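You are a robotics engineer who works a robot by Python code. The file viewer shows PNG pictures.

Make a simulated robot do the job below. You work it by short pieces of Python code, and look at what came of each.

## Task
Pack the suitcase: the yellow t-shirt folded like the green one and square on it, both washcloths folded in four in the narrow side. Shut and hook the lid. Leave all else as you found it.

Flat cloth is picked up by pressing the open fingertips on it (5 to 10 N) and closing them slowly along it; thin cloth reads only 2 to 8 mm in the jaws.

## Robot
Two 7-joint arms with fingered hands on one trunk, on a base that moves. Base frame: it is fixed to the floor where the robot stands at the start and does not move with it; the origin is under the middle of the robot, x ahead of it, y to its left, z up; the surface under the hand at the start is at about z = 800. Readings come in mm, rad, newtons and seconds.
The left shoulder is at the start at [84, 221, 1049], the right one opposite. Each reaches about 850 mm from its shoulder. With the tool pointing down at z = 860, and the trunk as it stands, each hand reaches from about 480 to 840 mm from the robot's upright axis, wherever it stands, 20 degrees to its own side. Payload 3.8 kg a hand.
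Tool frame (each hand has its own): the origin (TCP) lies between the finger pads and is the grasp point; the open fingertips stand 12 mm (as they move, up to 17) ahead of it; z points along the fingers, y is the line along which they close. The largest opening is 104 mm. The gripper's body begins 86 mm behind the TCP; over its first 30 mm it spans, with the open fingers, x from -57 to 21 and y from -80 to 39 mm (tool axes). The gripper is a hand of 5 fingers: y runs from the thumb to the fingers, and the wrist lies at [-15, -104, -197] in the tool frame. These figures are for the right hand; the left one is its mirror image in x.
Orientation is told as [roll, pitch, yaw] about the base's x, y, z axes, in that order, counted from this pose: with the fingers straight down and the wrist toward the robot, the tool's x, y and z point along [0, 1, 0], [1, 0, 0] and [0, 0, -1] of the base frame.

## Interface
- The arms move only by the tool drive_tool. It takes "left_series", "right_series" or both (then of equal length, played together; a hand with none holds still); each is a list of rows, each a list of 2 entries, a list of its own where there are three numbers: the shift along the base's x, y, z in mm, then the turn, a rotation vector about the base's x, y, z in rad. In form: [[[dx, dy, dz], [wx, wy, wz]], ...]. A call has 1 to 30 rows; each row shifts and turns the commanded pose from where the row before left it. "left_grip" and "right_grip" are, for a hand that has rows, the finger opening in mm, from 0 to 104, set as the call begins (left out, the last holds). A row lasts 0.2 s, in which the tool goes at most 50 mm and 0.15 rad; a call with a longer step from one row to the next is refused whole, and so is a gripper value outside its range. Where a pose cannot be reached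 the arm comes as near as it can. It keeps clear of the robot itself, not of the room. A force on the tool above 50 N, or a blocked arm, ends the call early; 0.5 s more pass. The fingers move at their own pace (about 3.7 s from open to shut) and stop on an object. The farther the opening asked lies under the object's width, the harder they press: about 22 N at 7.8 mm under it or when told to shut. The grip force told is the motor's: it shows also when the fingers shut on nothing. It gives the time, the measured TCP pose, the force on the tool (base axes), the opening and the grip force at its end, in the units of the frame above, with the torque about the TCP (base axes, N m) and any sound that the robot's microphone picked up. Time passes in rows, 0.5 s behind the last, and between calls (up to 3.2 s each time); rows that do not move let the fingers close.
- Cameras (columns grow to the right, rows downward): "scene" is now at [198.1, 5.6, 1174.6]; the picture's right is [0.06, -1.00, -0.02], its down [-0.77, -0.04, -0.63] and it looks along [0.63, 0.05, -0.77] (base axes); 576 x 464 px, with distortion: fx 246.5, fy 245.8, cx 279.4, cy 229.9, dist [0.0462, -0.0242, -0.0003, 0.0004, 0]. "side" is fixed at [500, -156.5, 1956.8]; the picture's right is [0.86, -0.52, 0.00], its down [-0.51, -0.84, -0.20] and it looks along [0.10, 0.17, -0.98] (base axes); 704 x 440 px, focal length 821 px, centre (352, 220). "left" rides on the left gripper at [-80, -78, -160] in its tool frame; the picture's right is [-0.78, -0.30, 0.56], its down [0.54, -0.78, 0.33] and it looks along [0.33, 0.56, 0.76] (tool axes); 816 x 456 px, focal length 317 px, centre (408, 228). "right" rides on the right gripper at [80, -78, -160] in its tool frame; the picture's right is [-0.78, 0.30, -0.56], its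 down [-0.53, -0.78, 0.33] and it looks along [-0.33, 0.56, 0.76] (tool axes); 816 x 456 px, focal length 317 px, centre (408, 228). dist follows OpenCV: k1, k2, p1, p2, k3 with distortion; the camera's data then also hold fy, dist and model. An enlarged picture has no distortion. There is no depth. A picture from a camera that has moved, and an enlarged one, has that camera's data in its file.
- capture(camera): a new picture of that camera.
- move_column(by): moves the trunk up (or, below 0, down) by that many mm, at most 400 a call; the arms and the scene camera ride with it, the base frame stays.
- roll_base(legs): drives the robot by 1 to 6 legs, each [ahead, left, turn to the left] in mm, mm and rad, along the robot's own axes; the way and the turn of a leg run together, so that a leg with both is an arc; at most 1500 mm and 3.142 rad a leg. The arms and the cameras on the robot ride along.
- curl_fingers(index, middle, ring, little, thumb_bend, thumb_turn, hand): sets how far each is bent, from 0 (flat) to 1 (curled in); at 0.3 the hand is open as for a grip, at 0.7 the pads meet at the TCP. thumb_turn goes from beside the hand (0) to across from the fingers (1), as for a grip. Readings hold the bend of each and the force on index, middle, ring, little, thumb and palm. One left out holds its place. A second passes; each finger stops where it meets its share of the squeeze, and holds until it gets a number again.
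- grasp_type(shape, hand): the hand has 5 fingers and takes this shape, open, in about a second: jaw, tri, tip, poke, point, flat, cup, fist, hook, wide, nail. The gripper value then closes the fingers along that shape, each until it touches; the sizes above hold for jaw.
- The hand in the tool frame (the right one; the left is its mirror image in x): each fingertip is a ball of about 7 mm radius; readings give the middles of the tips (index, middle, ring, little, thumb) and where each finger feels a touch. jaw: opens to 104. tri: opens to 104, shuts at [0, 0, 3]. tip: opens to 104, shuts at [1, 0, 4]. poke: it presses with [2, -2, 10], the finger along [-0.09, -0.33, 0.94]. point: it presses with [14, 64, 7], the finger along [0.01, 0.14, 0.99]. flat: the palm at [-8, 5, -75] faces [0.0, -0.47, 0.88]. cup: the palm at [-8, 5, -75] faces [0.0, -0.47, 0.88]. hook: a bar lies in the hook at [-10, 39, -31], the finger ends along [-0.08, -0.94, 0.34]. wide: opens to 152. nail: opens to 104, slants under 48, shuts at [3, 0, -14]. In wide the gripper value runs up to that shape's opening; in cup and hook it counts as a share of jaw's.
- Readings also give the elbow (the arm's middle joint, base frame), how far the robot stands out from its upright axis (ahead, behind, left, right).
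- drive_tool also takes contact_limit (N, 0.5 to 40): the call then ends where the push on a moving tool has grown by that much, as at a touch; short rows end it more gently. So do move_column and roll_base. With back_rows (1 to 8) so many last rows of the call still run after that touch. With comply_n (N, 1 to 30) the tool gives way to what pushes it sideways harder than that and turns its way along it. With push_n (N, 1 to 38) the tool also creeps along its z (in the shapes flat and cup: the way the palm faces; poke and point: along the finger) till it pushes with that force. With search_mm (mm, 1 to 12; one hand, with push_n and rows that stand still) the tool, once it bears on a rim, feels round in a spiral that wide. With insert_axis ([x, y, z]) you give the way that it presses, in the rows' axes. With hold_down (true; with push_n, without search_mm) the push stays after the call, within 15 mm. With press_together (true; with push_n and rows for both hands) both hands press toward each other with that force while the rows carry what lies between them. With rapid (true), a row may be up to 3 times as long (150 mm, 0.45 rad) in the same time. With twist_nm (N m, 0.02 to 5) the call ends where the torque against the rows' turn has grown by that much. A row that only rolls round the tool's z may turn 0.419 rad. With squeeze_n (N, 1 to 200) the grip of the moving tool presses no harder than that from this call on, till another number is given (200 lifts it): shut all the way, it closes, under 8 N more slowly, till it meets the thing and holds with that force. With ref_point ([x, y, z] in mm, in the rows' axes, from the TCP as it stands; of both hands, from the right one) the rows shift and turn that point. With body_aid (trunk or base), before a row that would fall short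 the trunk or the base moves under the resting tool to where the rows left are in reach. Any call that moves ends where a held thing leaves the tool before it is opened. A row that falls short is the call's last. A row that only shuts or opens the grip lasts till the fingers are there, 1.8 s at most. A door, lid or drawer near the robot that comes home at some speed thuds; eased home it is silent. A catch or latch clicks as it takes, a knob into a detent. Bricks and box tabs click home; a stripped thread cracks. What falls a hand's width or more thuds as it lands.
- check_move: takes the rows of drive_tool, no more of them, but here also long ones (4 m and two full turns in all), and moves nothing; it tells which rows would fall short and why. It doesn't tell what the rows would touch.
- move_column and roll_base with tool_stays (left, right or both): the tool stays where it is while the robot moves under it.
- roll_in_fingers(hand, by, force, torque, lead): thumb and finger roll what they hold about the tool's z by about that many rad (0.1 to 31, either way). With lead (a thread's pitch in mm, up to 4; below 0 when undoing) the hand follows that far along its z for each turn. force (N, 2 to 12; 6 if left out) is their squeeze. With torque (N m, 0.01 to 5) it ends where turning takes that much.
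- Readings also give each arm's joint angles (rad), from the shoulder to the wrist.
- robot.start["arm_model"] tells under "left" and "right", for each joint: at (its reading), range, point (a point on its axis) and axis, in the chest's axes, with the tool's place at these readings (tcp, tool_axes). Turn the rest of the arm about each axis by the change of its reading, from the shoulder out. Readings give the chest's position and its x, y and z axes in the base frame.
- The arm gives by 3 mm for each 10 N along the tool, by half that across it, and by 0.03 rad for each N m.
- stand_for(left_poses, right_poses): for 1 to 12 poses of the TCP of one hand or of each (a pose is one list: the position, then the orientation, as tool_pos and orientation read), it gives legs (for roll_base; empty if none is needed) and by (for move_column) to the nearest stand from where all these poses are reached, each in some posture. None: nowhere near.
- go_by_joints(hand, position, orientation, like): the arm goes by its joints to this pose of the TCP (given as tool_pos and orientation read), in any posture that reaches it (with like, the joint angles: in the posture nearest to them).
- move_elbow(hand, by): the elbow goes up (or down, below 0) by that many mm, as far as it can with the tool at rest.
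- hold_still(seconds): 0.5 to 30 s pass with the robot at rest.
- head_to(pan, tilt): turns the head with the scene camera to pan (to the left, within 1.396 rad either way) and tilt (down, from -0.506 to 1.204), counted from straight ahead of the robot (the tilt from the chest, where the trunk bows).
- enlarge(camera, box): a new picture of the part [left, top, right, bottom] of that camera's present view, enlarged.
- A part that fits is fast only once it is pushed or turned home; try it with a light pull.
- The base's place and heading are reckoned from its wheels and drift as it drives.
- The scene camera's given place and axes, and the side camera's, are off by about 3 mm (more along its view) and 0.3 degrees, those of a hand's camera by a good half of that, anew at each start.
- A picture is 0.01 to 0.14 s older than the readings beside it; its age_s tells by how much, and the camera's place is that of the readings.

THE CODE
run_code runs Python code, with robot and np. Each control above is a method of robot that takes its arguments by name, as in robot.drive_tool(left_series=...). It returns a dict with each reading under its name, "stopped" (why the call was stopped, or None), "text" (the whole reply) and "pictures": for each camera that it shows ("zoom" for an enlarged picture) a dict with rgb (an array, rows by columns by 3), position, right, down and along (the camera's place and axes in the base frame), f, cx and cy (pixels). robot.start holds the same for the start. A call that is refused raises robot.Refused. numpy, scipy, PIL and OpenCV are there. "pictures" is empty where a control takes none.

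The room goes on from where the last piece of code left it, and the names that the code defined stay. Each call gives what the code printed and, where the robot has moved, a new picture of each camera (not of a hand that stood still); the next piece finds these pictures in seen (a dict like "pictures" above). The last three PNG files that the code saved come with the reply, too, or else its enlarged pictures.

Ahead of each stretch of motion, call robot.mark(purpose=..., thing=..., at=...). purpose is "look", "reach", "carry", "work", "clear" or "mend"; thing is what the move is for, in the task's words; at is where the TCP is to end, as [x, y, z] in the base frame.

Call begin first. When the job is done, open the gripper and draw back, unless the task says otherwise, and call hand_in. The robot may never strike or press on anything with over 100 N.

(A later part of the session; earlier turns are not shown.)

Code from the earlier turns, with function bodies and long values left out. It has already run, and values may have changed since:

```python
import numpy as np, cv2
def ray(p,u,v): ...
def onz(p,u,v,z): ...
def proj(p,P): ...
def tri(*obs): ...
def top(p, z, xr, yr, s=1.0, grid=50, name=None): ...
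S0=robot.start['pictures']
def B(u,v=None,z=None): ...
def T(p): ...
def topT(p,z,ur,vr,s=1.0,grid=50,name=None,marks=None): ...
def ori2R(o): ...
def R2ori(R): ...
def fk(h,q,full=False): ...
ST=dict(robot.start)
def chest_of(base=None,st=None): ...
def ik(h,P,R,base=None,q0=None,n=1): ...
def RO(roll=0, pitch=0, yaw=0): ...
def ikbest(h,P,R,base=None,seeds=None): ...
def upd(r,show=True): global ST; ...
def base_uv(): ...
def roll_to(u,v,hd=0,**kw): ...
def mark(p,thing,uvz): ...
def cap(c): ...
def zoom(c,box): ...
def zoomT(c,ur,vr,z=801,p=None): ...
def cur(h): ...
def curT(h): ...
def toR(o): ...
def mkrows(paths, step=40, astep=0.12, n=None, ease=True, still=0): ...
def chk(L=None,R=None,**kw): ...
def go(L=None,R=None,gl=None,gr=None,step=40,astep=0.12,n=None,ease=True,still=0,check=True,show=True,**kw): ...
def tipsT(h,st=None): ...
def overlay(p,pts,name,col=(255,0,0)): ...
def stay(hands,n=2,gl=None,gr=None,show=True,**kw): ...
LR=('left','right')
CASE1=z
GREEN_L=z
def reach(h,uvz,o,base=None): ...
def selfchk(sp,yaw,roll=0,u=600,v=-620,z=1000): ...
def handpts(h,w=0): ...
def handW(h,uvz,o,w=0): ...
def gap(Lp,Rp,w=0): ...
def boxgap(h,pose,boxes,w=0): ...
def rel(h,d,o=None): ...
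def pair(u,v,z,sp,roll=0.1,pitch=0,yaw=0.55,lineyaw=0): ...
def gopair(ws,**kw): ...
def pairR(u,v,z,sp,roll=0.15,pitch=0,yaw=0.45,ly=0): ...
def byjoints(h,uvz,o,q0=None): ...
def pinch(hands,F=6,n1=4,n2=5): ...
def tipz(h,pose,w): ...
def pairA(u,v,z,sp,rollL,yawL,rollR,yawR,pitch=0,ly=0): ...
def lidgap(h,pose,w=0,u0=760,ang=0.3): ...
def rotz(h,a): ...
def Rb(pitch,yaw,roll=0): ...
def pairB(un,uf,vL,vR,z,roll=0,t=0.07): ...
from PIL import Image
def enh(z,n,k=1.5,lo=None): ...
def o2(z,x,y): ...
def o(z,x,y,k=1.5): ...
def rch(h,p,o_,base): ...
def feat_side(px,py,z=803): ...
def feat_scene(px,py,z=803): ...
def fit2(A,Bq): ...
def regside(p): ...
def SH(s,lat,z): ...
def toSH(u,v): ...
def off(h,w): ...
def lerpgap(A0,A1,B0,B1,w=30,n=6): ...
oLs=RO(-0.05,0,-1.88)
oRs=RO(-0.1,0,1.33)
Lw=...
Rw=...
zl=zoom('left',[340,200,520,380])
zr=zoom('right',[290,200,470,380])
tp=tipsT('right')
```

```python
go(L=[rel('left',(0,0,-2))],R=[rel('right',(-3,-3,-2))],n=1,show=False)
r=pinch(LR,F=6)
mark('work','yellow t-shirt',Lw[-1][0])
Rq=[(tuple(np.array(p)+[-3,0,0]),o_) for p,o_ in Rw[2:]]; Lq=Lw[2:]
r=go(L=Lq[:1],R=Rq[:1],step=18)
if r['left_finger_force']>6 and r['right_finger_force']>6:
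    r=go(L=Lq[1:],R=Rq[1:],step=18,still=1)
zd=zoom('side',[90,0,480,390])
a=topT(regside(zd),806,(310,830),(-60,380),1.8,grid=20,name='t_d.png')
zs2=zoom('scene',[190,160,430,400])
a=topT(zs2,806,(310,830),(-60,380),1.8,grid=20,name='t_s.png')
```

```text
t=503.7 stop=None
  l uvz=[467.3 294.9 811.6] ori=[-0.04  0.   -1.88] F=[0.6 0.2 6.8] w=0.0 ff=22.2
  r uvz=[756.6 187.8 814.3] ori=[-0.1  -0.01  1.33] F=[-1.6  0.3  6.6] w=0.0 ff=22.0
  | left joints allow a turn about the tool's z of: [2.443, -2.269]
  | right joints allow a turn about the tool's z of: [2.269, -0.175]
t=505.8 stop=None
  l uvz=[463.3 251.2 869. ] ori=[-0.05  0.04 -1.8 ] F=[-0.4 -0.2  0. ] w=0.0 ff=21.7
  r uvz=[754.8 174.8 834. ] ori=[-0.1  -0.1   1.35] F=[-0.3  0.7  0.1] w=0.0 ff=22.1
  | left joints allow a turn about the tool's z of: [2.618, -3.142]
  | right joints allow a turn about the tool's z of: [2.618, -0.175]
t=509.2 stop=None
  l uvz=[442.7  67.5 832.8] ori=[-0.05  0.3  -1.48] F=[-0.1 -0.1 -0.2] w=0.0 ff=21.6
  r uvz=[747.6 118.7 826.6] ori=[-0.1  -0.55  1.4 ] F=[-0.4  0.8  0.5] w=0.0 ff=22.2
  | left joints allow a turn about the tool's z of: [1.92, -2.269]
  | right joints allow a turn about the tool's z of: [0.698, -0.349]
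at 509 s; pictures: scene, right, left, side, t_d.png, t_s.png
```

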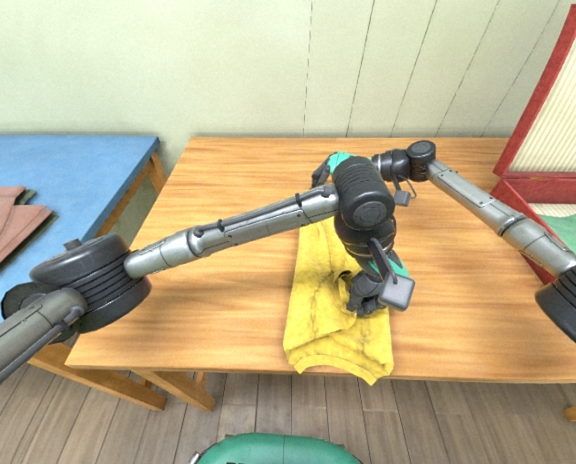

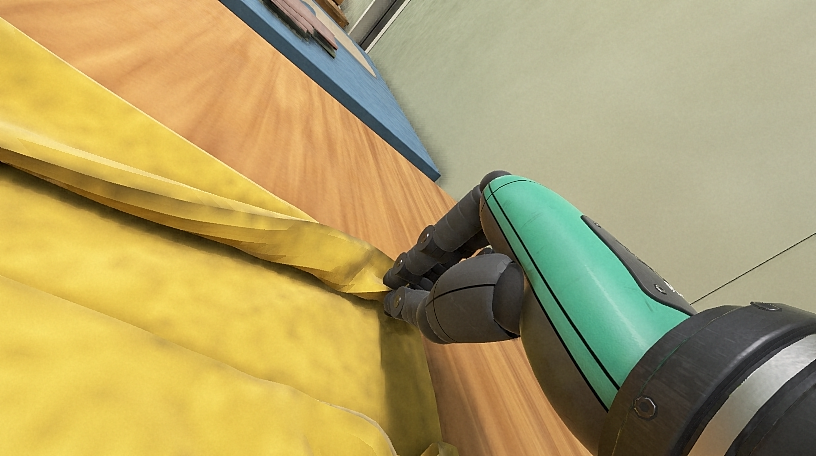

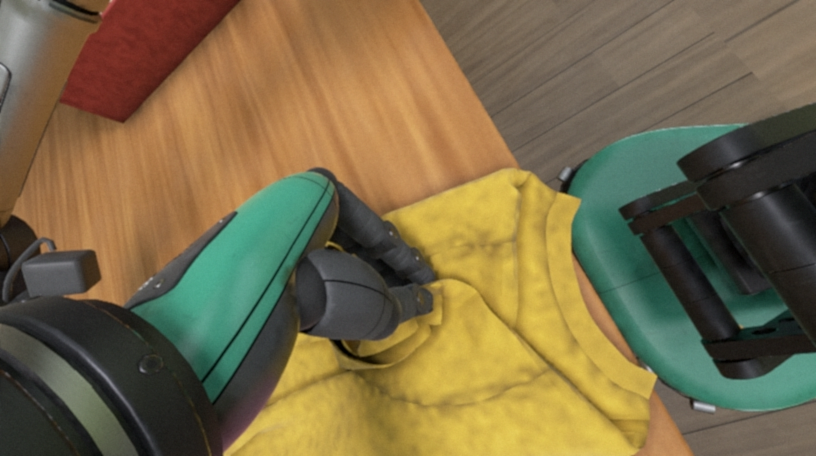

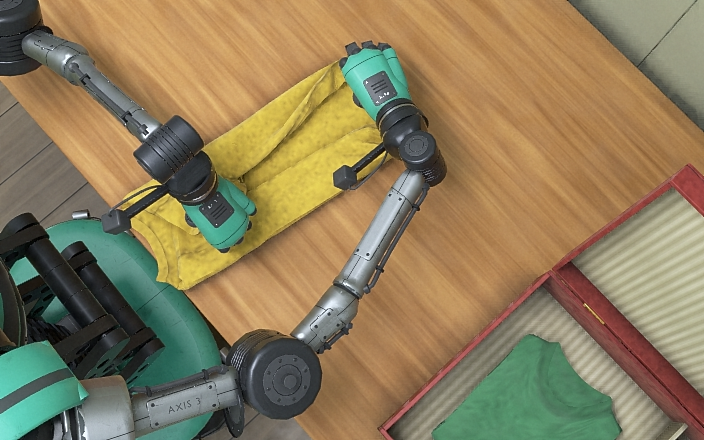

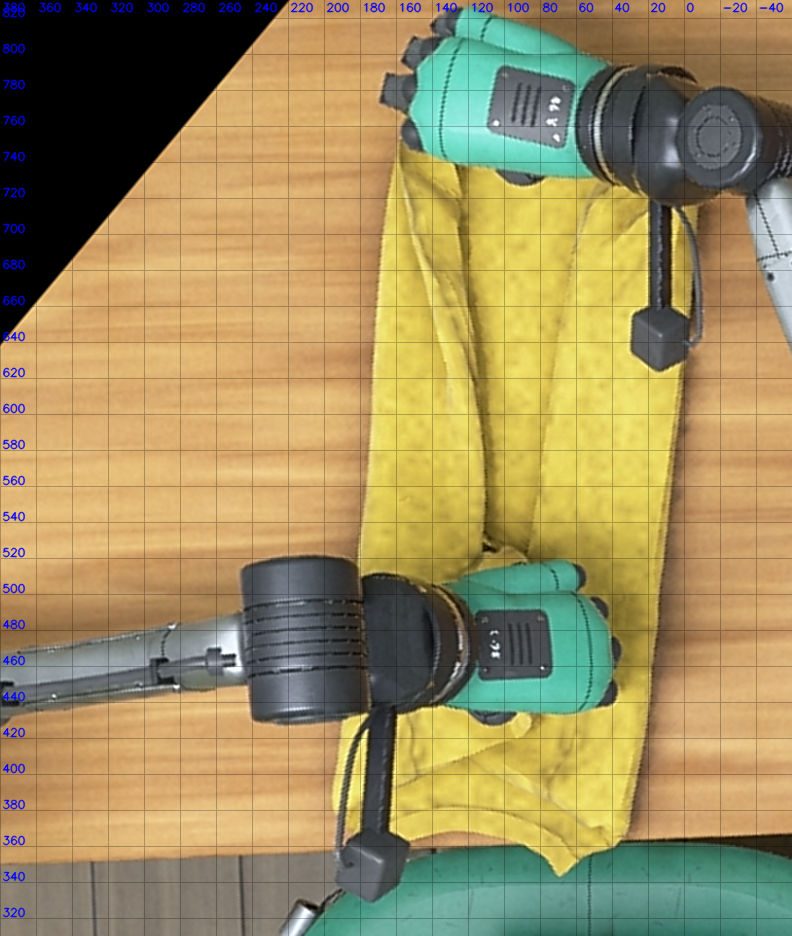

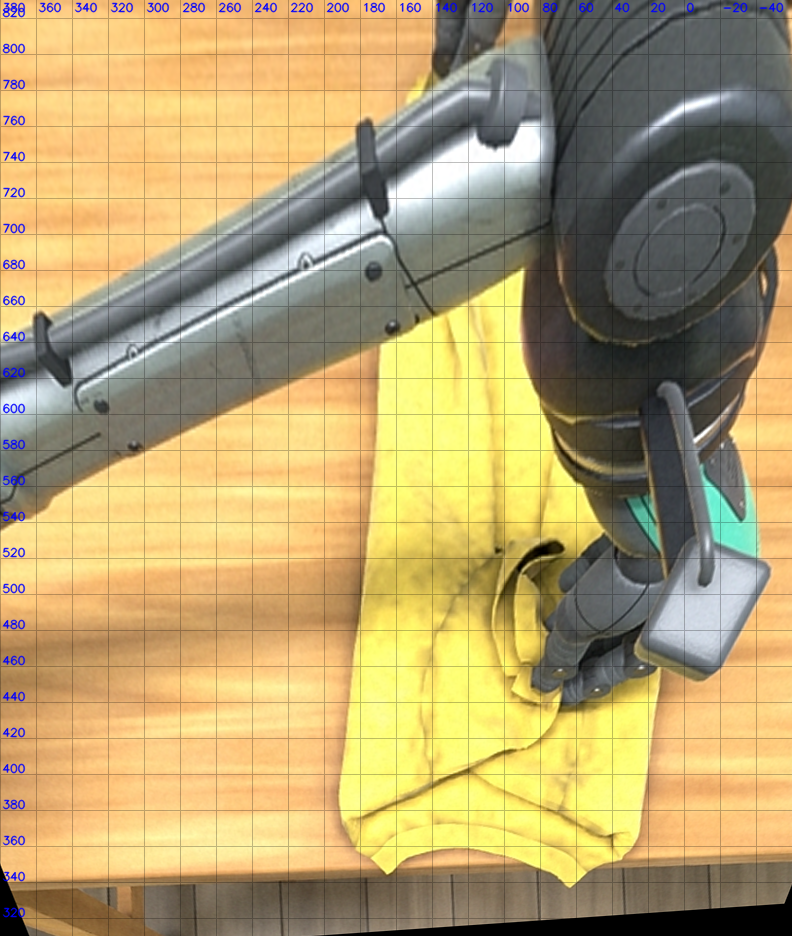

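```python
mark('clear','yellow t-shirt',(470,20,900))
r=go(L=[((443,70,833),RO(-0.05,0.1,-1.5))],R=[((748,121,828),RO(-0.05,-0.25,1.35))],n=4,ease=False,gl=24,gr=24)
Lw=[((443,62,830),RO(-0.03,-0.12,-1.55)),((441,22,829),RO(-0.03,-0.12,-1.58))]
Rw=[((748,115,825),RO(-0.02,0.05,1.3)),((745,76,824),RO(-0.02,0.05,1.3))]
print([gap(a_,b_,24) for a_,b_ in zip(Lw,Rw)])
r=go(L=Lw,R=Rw,step=10)
r=go(L=[((445,25,885),RO(-0.03,-0.05,-1.5))],R=[((745,60,880),RO(-0.02,0,1.2))],step=25)
```

```text
t=511.1 stop=None
  l uvz=[442.9  69.8 833.5] ori=[-0.05  0.1  -1.5 ] F=[-0.  -0.2 -0.1] w=25.2 ff=0.0
  r uvz=[747.9 121.9 828. ] ori=[-0.05 -0.26  1.35] F=[-0.2  0.4  0.4] w=25.3 ff=0.0
  | left joints allow a turn about the tool's z of: [2.967, -2.967]
  | right joints allow a turn about the tool's z of: [0.524, -0.349]
[126.8, 124.3]
t=513.6 stop=None
  l uvz=[440.5  22.5 828.8] ori=[-0.03 -0.12 -1.58] F=[-0.3 -0.1  0. ] w=25.2 ff=0.0
  r uvz=[746.   75.8 823.4] ori=[-0.02  0.05  1.3 ] F=[-0.3  0.7  0.3] w=25.3 ff=0.0
  | left joints allow a turn about the tool's z of: [2.793, -1.745]
  | right joints allow a turn about the tool's z of: [2.618, -0.175]
t=514.8 stop=None
  l uvz=[445.7  25.1 885.8] ori=[-0.03 -0.05 -1.49] F=[-0.2 -0.1 -0.2] w=25.2 ff=0.0
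  r uvz=[745.   59.4 880.4] ori=[-0.02  0.    1.2 ] F=[-0.2  0.5  0.2] w=25.3 ff=0.1
  | left joints allow a turn about the tool's z of: [2.618, -2.793]
  | right joints allow a turn about the tool's z of: [2.793, -0.349]
at 515 s; pictures: scene, right, left, side
```

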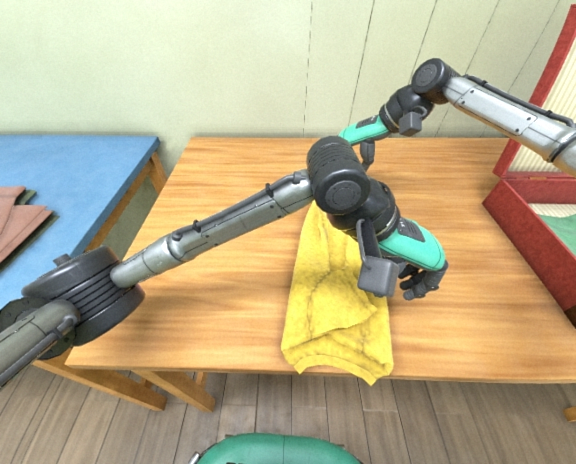

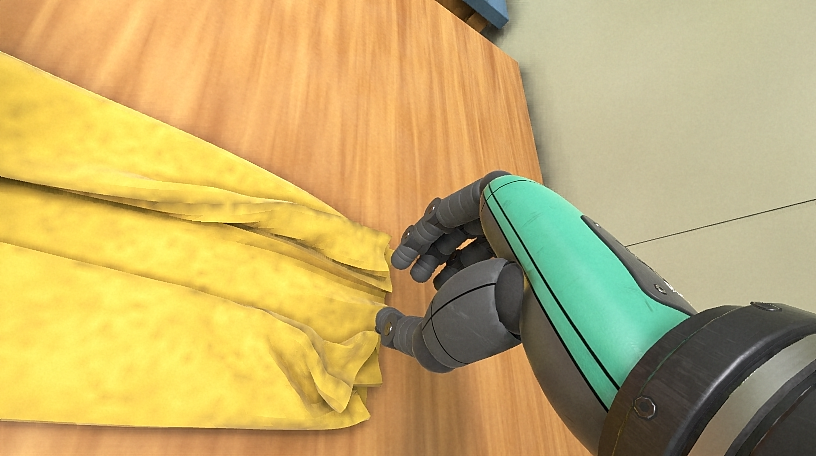

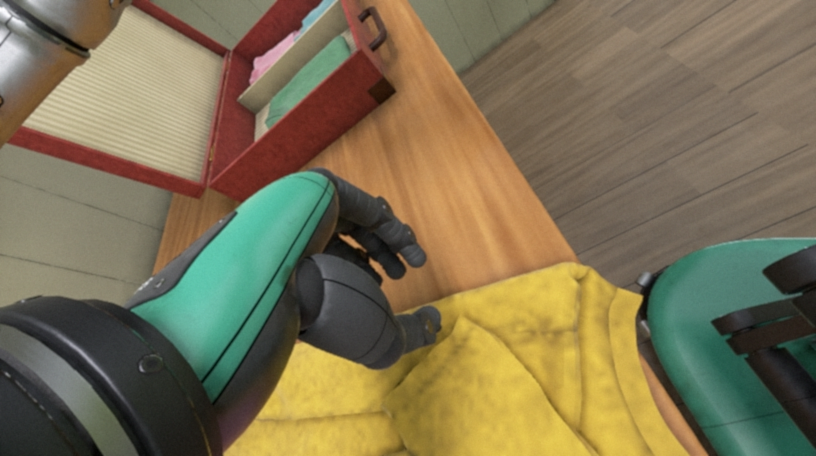

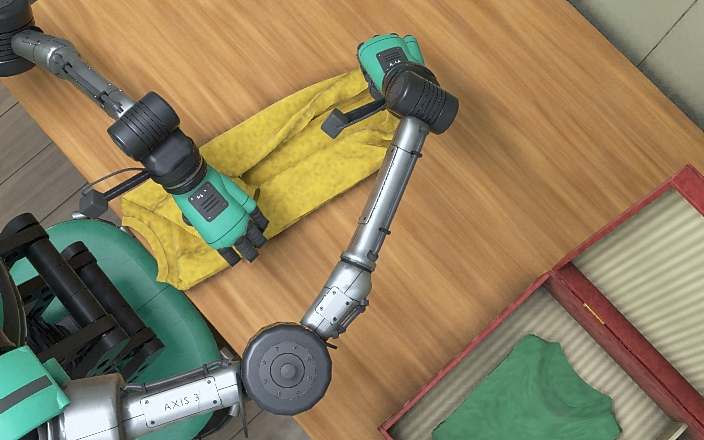

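```python
print(type(CASE1),type(GREEN_L),type(S0))
for nm,p in (('CASE1',CASE1),('GREEN_L',GREEN_L),('S0',S0)):
    print(nm, list(p.keys())[:12])
zg=zoom('side',[410,300,650,440])
a=topT(zg,818,(460,760),(-600,-310),2.6,grid=20,name='g_d.png')
try:
    topT(CASE1 if 'rgb' in CASE1 else CASE1['scene'],818,(460,760),(-600,-310),2.6,grid=20,name='g_c.png')
    topT(GREEN_L,818,(460,760),(-600,-310),2.6,grid=20,name='g_l.png')
except Exception as e: print(e)
```

```text
<class 'dict'> <class 'dict'> <class 'dict'>
CASE1 ['position', 'right', 'down', 'along', 'f', 'cx', 'cy', 'age_s', 'rgb']
GREEN_L ['position', 'right', 'down', 'along', 'f', 'cx', 'cy', 'age_s', 'rgb']
S0 ['scene', 'right', 'left', 'side']
at 515 s; pictures: g_d.png, g_c.png, g_l.png
```

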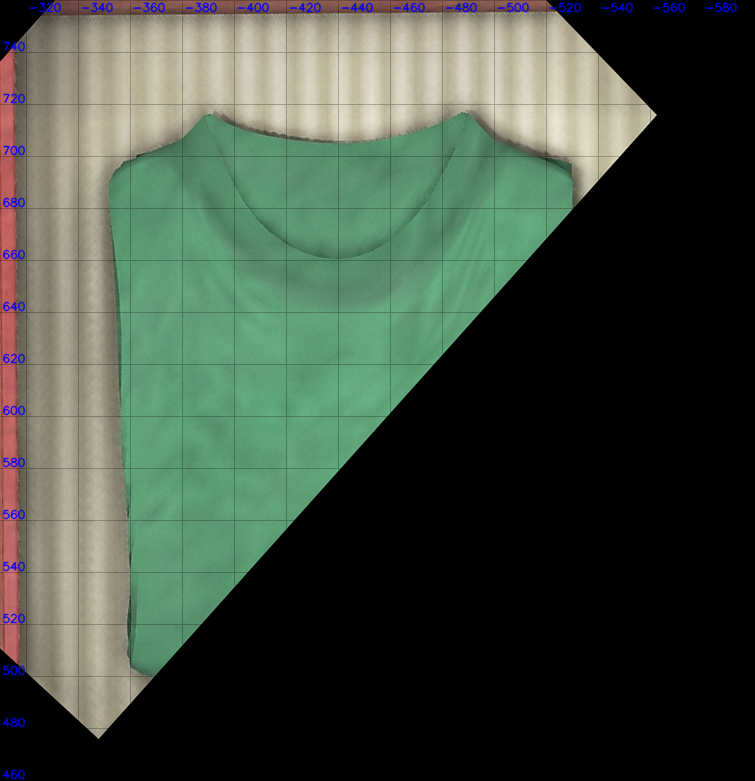

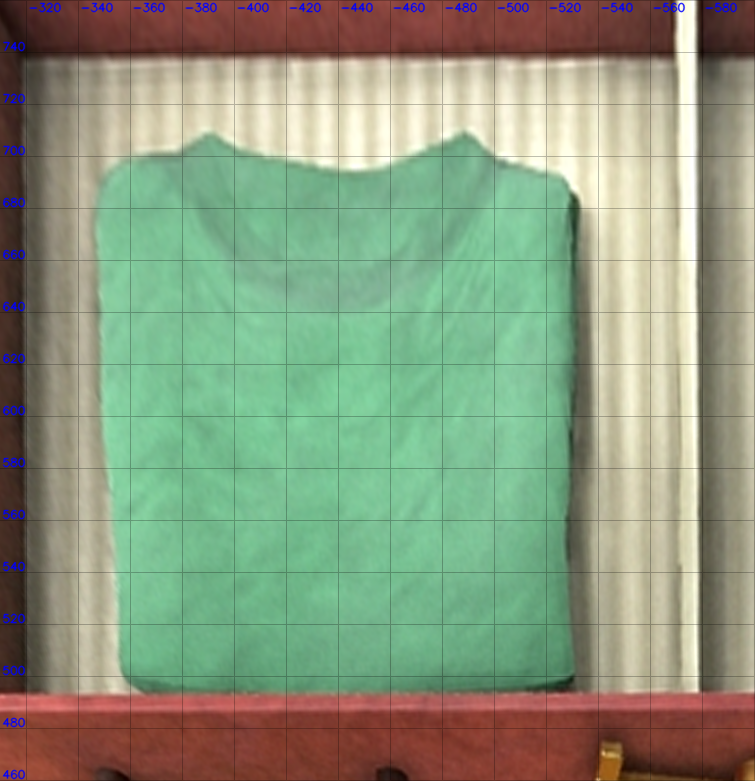

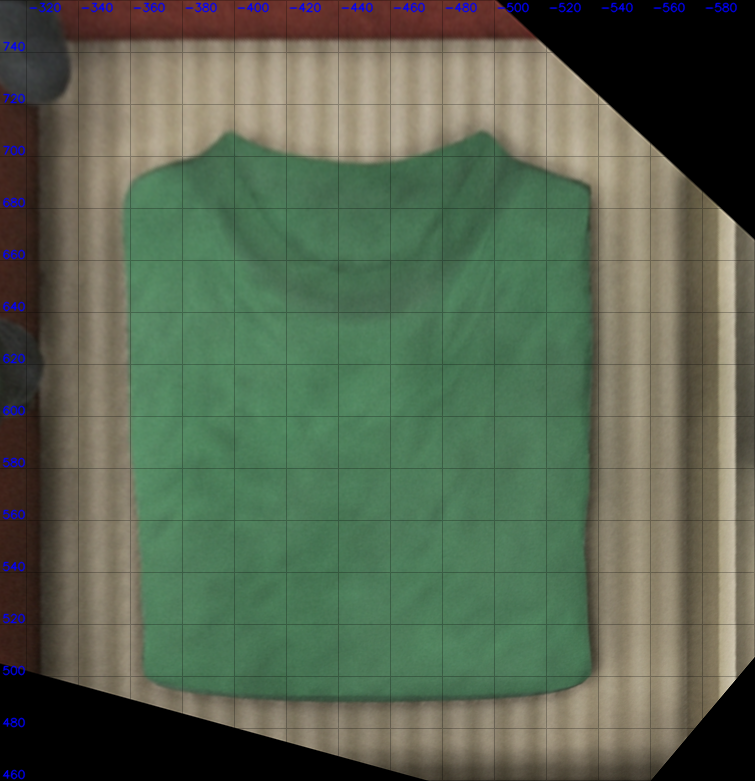

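```python
zr=zoom('right',[130,150,440,456])
a=topT(zr,808,(620,810),(-40,190),4,grid=10,name='t_r.png')
Image.fromarray(zr['rgb']).resize((1224,684),Image.LANCZOS).save('z_r.png')
```

```text
at 515 s; pictures: t_r.png, z_r.png
```

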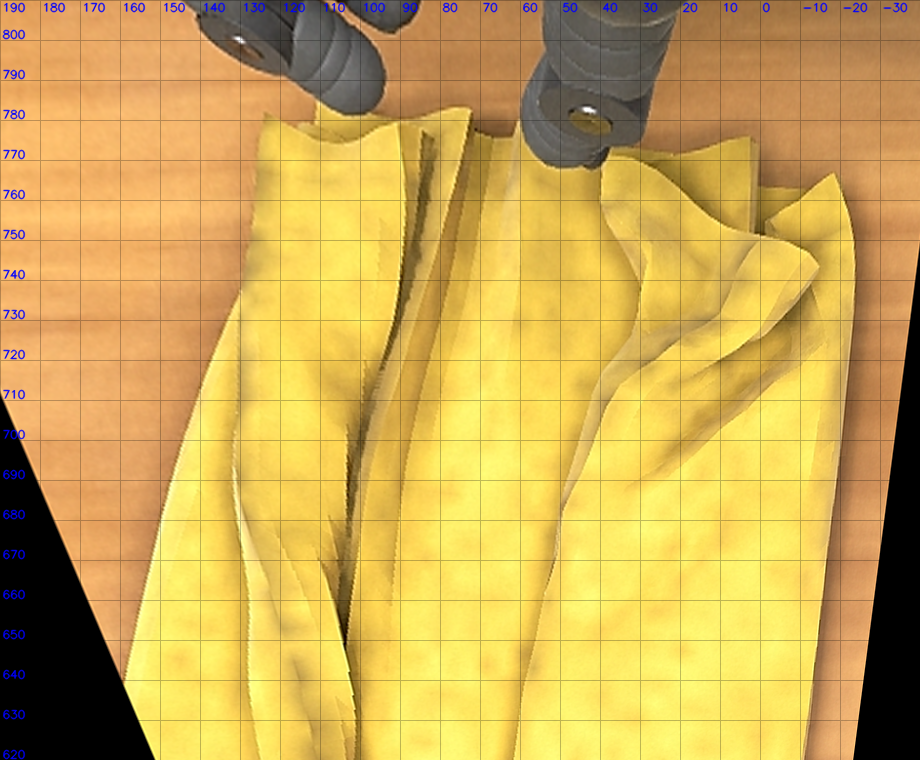

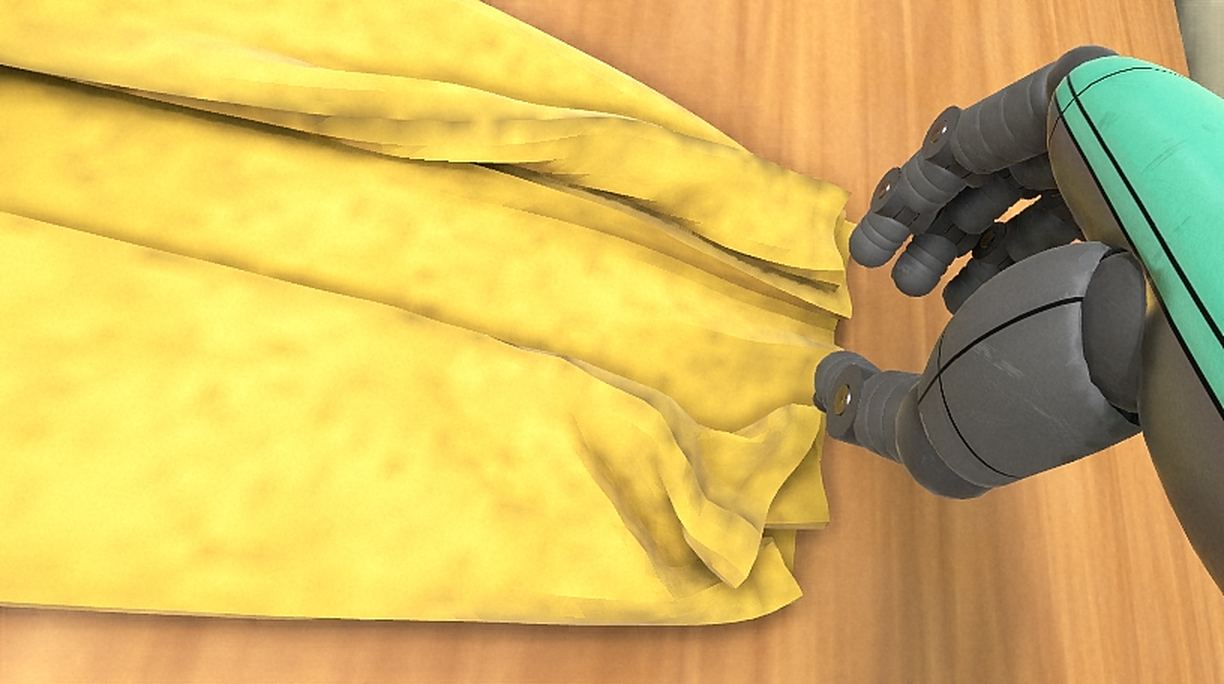

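```python
mark('reach','yellow t-shirt',(738,55,820))
hov=pairR(725,62,875,170,roll=0.22,yaw=0.38,ly=-0.09)
pin=pairR(740,54,822,102,roll=0.22,yaw=0.38,ly=-0.09)
print(gap(*hov,38),gap(*pin,38))
L0=(curT('left'),RO(-0.03,-0.05,-1.49)); R00=(curT('right'),RO(-0.02,0,1.2))
midL=((560,150,895),RO(-0.12,0,-0.9)); midR=((730,-15,880),RO(0.15,0,0.6))
print(lerpgap(L0,midL,R00,midR,38),lerpgap(midL,hov[0],midR,hov[1],38))
chk(L=[midL,hov[0],pin[0]],R=[midR,hov[1],pin[1]])
r=go(L=[midL,hov[0]],R=[midR,hov[1]],gl=38,gr=38,step=40)
zs2=zoom('scene',[250,160,430,400])
a=topT(zs2,808,(310,830),(-60,240),1.8,grid=20,name='t_s.png')
zl=zoom('left',[380,110,680,400]); zr=zoom('right',[140,110,440,400])
a=topT(zl,810,(640,810),(-40,190),3.5,grid=10,name='t_l.png'); b=topT(zr,810,(640,810),(-40,190),3.5,grid=10,name='t_r.png')
```

```text
102.8 34.8
[114.4, 98.4, 94.9, 106.8, 121.0, 137.2] [137.2, 131.1, 132.1, 116.9, 111.2, 102.8]
rows 13 every row is in reach
t=517.4 stop=None
  l uvz=[732.1 146.4 875. ] ori=[-0.21 -0.08 -0.47] F=[-0.1 -0.3  0. ] w=37.0 ff=0.0
  r uvz=[717.7 -22.8 874.8] ori=[ 0.2  -0.09  0.29] F=[-0.2  0.6  0.1] w=38.1 ff=0.1
  | left joints allow a turn about the tool's z of: [1.047, -1.571]
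  | right joints allow a turn about the tool's z of: [2.443, -1.571]
at 517 s; pictures: scene, right, left, side, t_s.png, t_l.png, t_r.png
```

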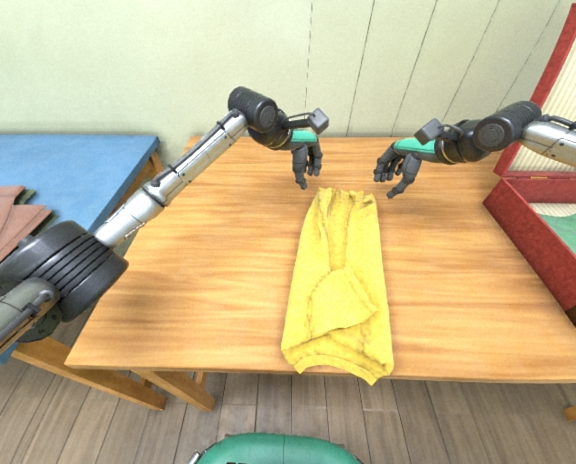

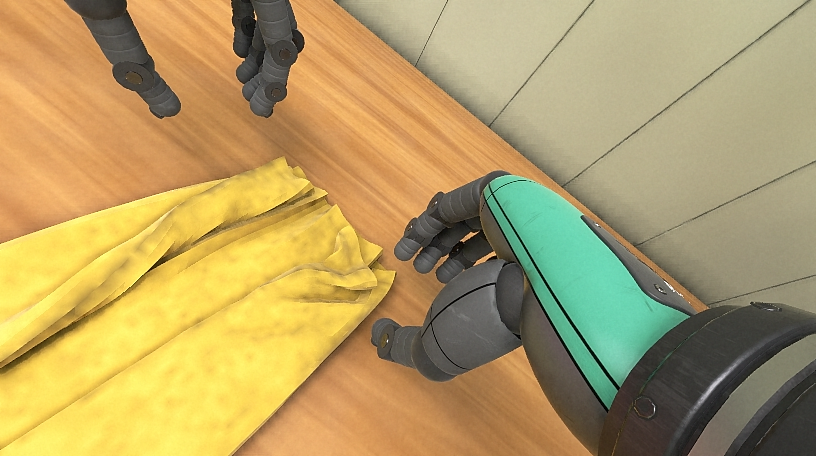

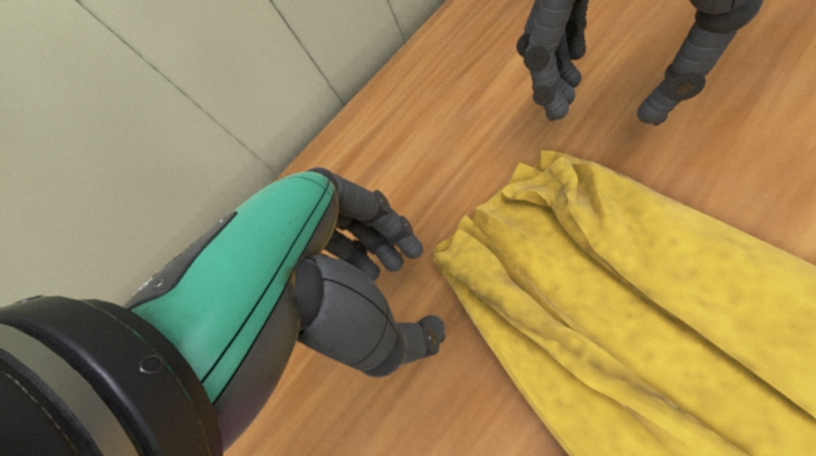

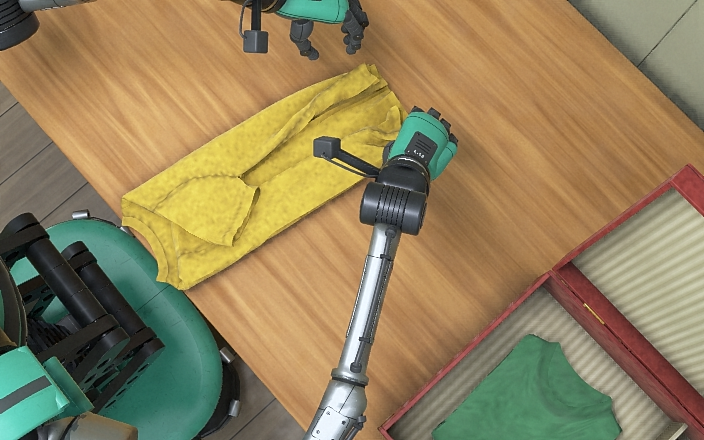

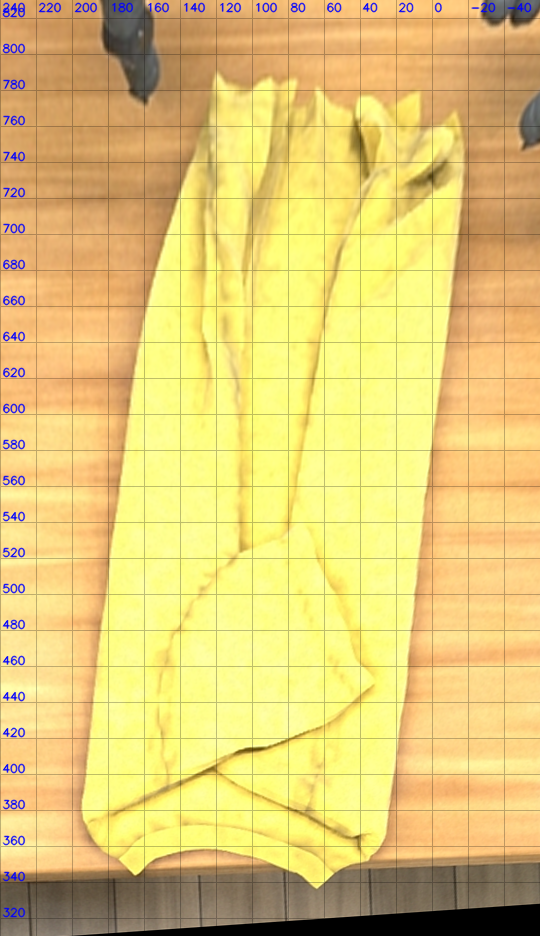

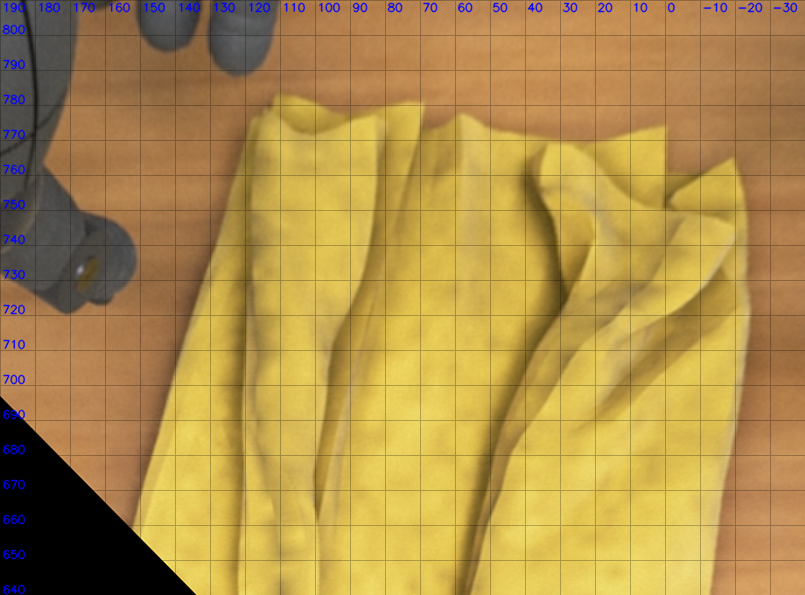

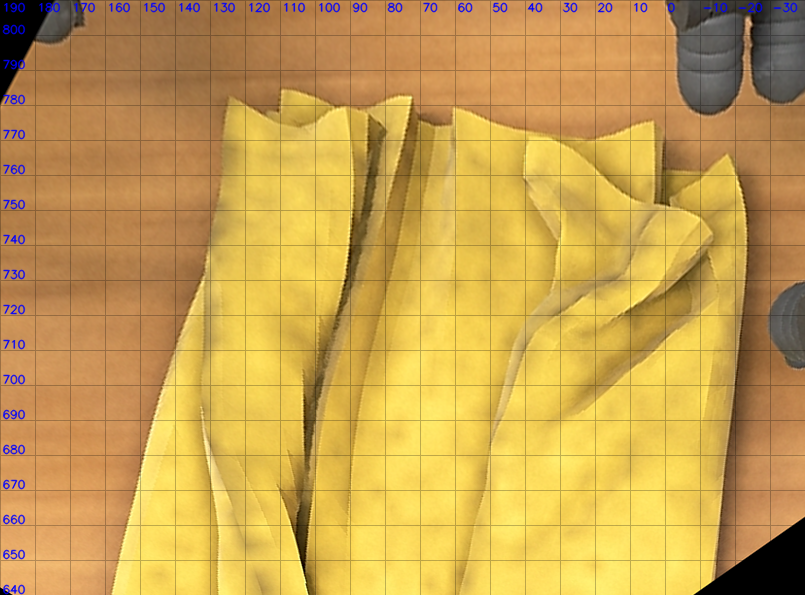

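```python
pin=pairR(738,55,824,114,roll=0.24,yaw=0.26,ly=-0.11)
pre=pairR(738,55,850,120,roll=0.24,yaw=0.28,ly=-0.11)
print(gap(*pin,34),gap(*pin,0),pin[0][0],pin[1][0])
assert gap(*pin,34)>10
r=gopair([pre,pin],gl=34,gr=34,step=20)
tl,tr=tipsT('left'),tipsT('right'); print(tl,tr)
zl=zoom('left',[380,130,640,390]); zr=zoom('right',[180,130,440,390])
a=topT(zl,810,(680,800),(-40,160),4,grid=10,name='t_l.png',marks=[tuple(t_[:2]) for t_ in tl]); b=topT(zr,810,(680,800),(-40,160),4,grid=10,name='t_r.png',marks=[tuple(t_[:2]) for t_ in tr])
```

```text
28.7 28.7 (np.float64(744.2573631477189), np.float64(111.65549758353171), 824) (np.float64(731.7426368522811), np.float64(-1.6554975835317194), 824)
t=518.9 stop=None
  l uvz=[744.2 111.9 823.9] ori=[-0.23 -0.07 -0.36] F=[ 0.  -0.3  0.2] w=35.1 ff=0.0
  r uvz=[731.8  -1.3 824.1] ori=[ 0.23 -0.06  0.14] F=[-0.1  0.5  0.4] w=31.4 ff=0.0
  | left joints allow a turn about the tool's z of: [0.873, -1.222]
  | right joints allow a turn about the tool's z of: [2.094, -1.396]
[[765.2  97.2 822.4]
 [770.8 112.5 819.4]
 [776.7 128.1 819.5]
 [784.4 143.4 827.9]
 [720.3 119.6 819.5]] [[754.4   9.8 821.5]
 [757.   -7.2 819. ]
 [759.8 -23.3 818.7]
 [764.3 -41.7 827.3]
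 [708.4  -3.9 819.1]]
at 519 s; pictures: scene, right, left, side, t_l.png, t_r.png
```

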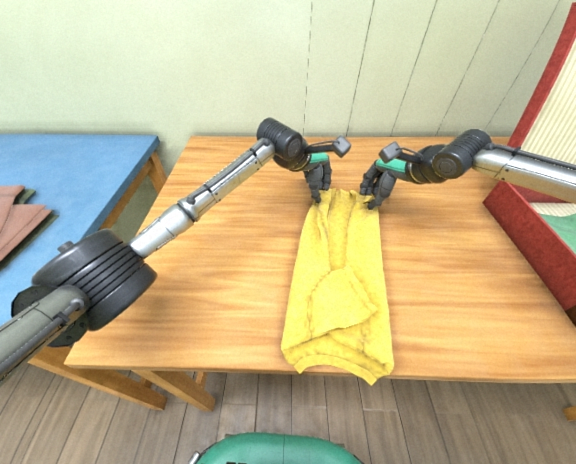

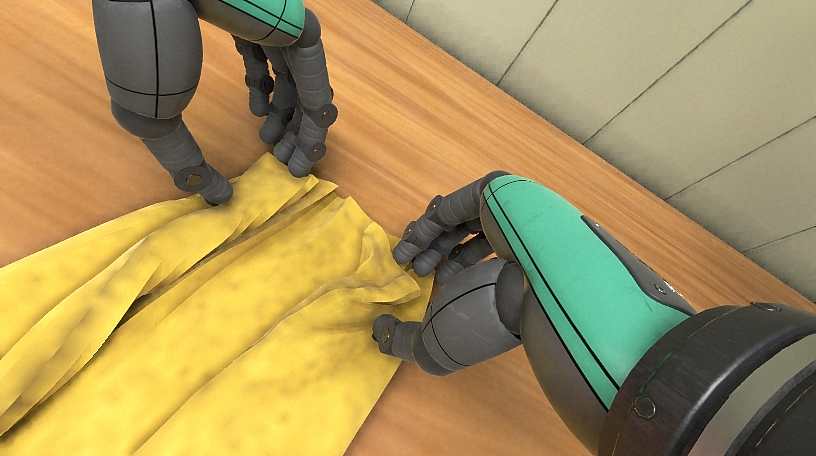

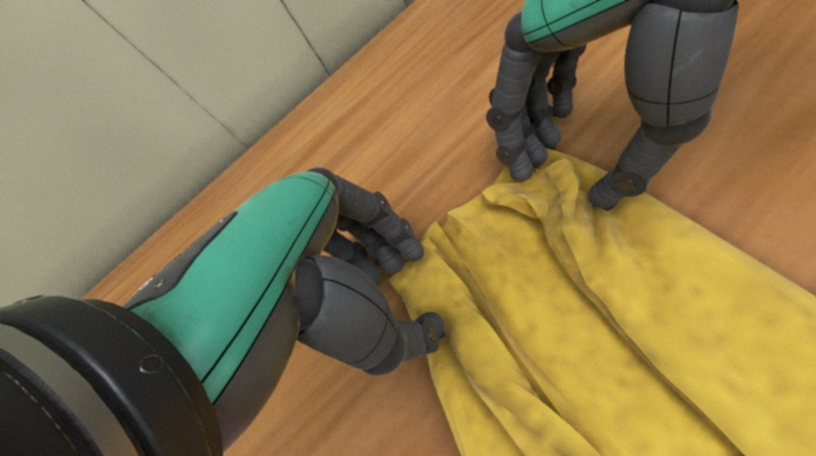

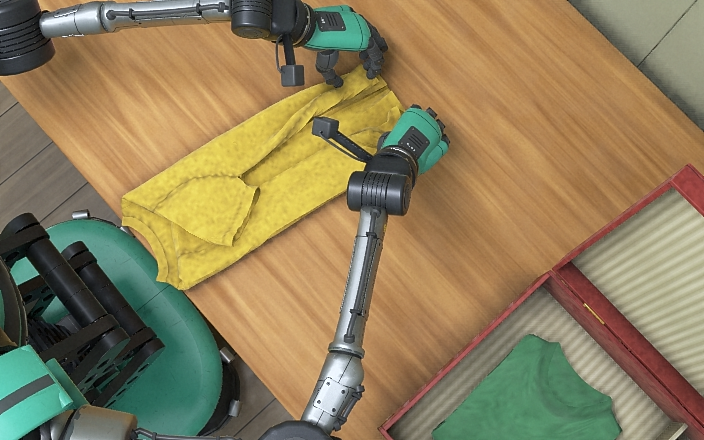

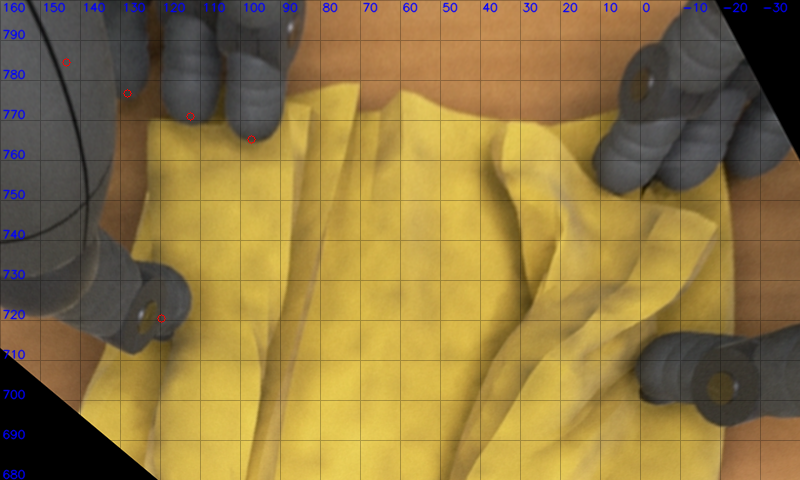

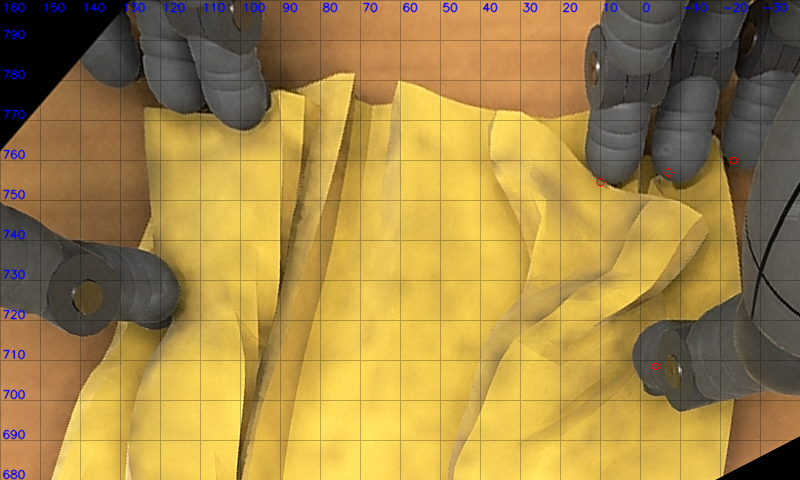

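```python
go(L=[rel('left',(-5,0,-2))],R=[rel('right',(-2,0,-2))],n=2,show=False)
r=pinch(LR,F=8,n2=6)
mark('work','yellow t-shirt',(401,109,845))
w1=pairR(715,64,860,130,roll=0.22,yaw=0.26,pitch=-0.05,ly=-0.10)
r=gopair([w1],step=12,still=2)
print(ST['left_mean force'],ST['right_mean force'])
zs=zoom('scene',[270,150,420,260]); Image.fromarray(zs['rgb']).resize((1152,922),Image.LANCZOS).save('z_s.png')
```

```text
t=524.6 stop=None
  l uvz=[738.3 109.3 815.5] ori=[-0.23 -0.07 -0.36] F=[-1.   0.8  8.4] w=0.0 ff=22.0
  r uvz=[729.2   2.1 816.1] ori=[ 0.23 -0.07  0.14] F=[-0.3  0.7  7.4] w=0.0 ff=21.8
  | left joints allow a turn about the tool's z of: [0.873, -1.222]
  | right joints allow a turn about the tool's z of: [2.094, -1.396]
t=526.3 stop=None
  l uvz=[722.3 128.2 854. ] ori=[-0.2  -0.1  -0.35] F=[-0.2 -0.3 -0.5] w=0.0 ff=22.3
  r uvz=[708.6  -1.4 854.2] ori=[ 0.2  -0.09  0.15] F=[-0.1  0.7 -0.1] w=0.0 ff=21.9
  | left joints allow a turn about the tool's z of: [1.222, -1.571]
  | right joints allow a turn about the tool's z of: [2.443, -1.92]
[-0.14, -0.24, -0.45] [-0.32, 0.55, 0.1]
at 526 s; pictures: scene, right, left, side, z_s.png
```

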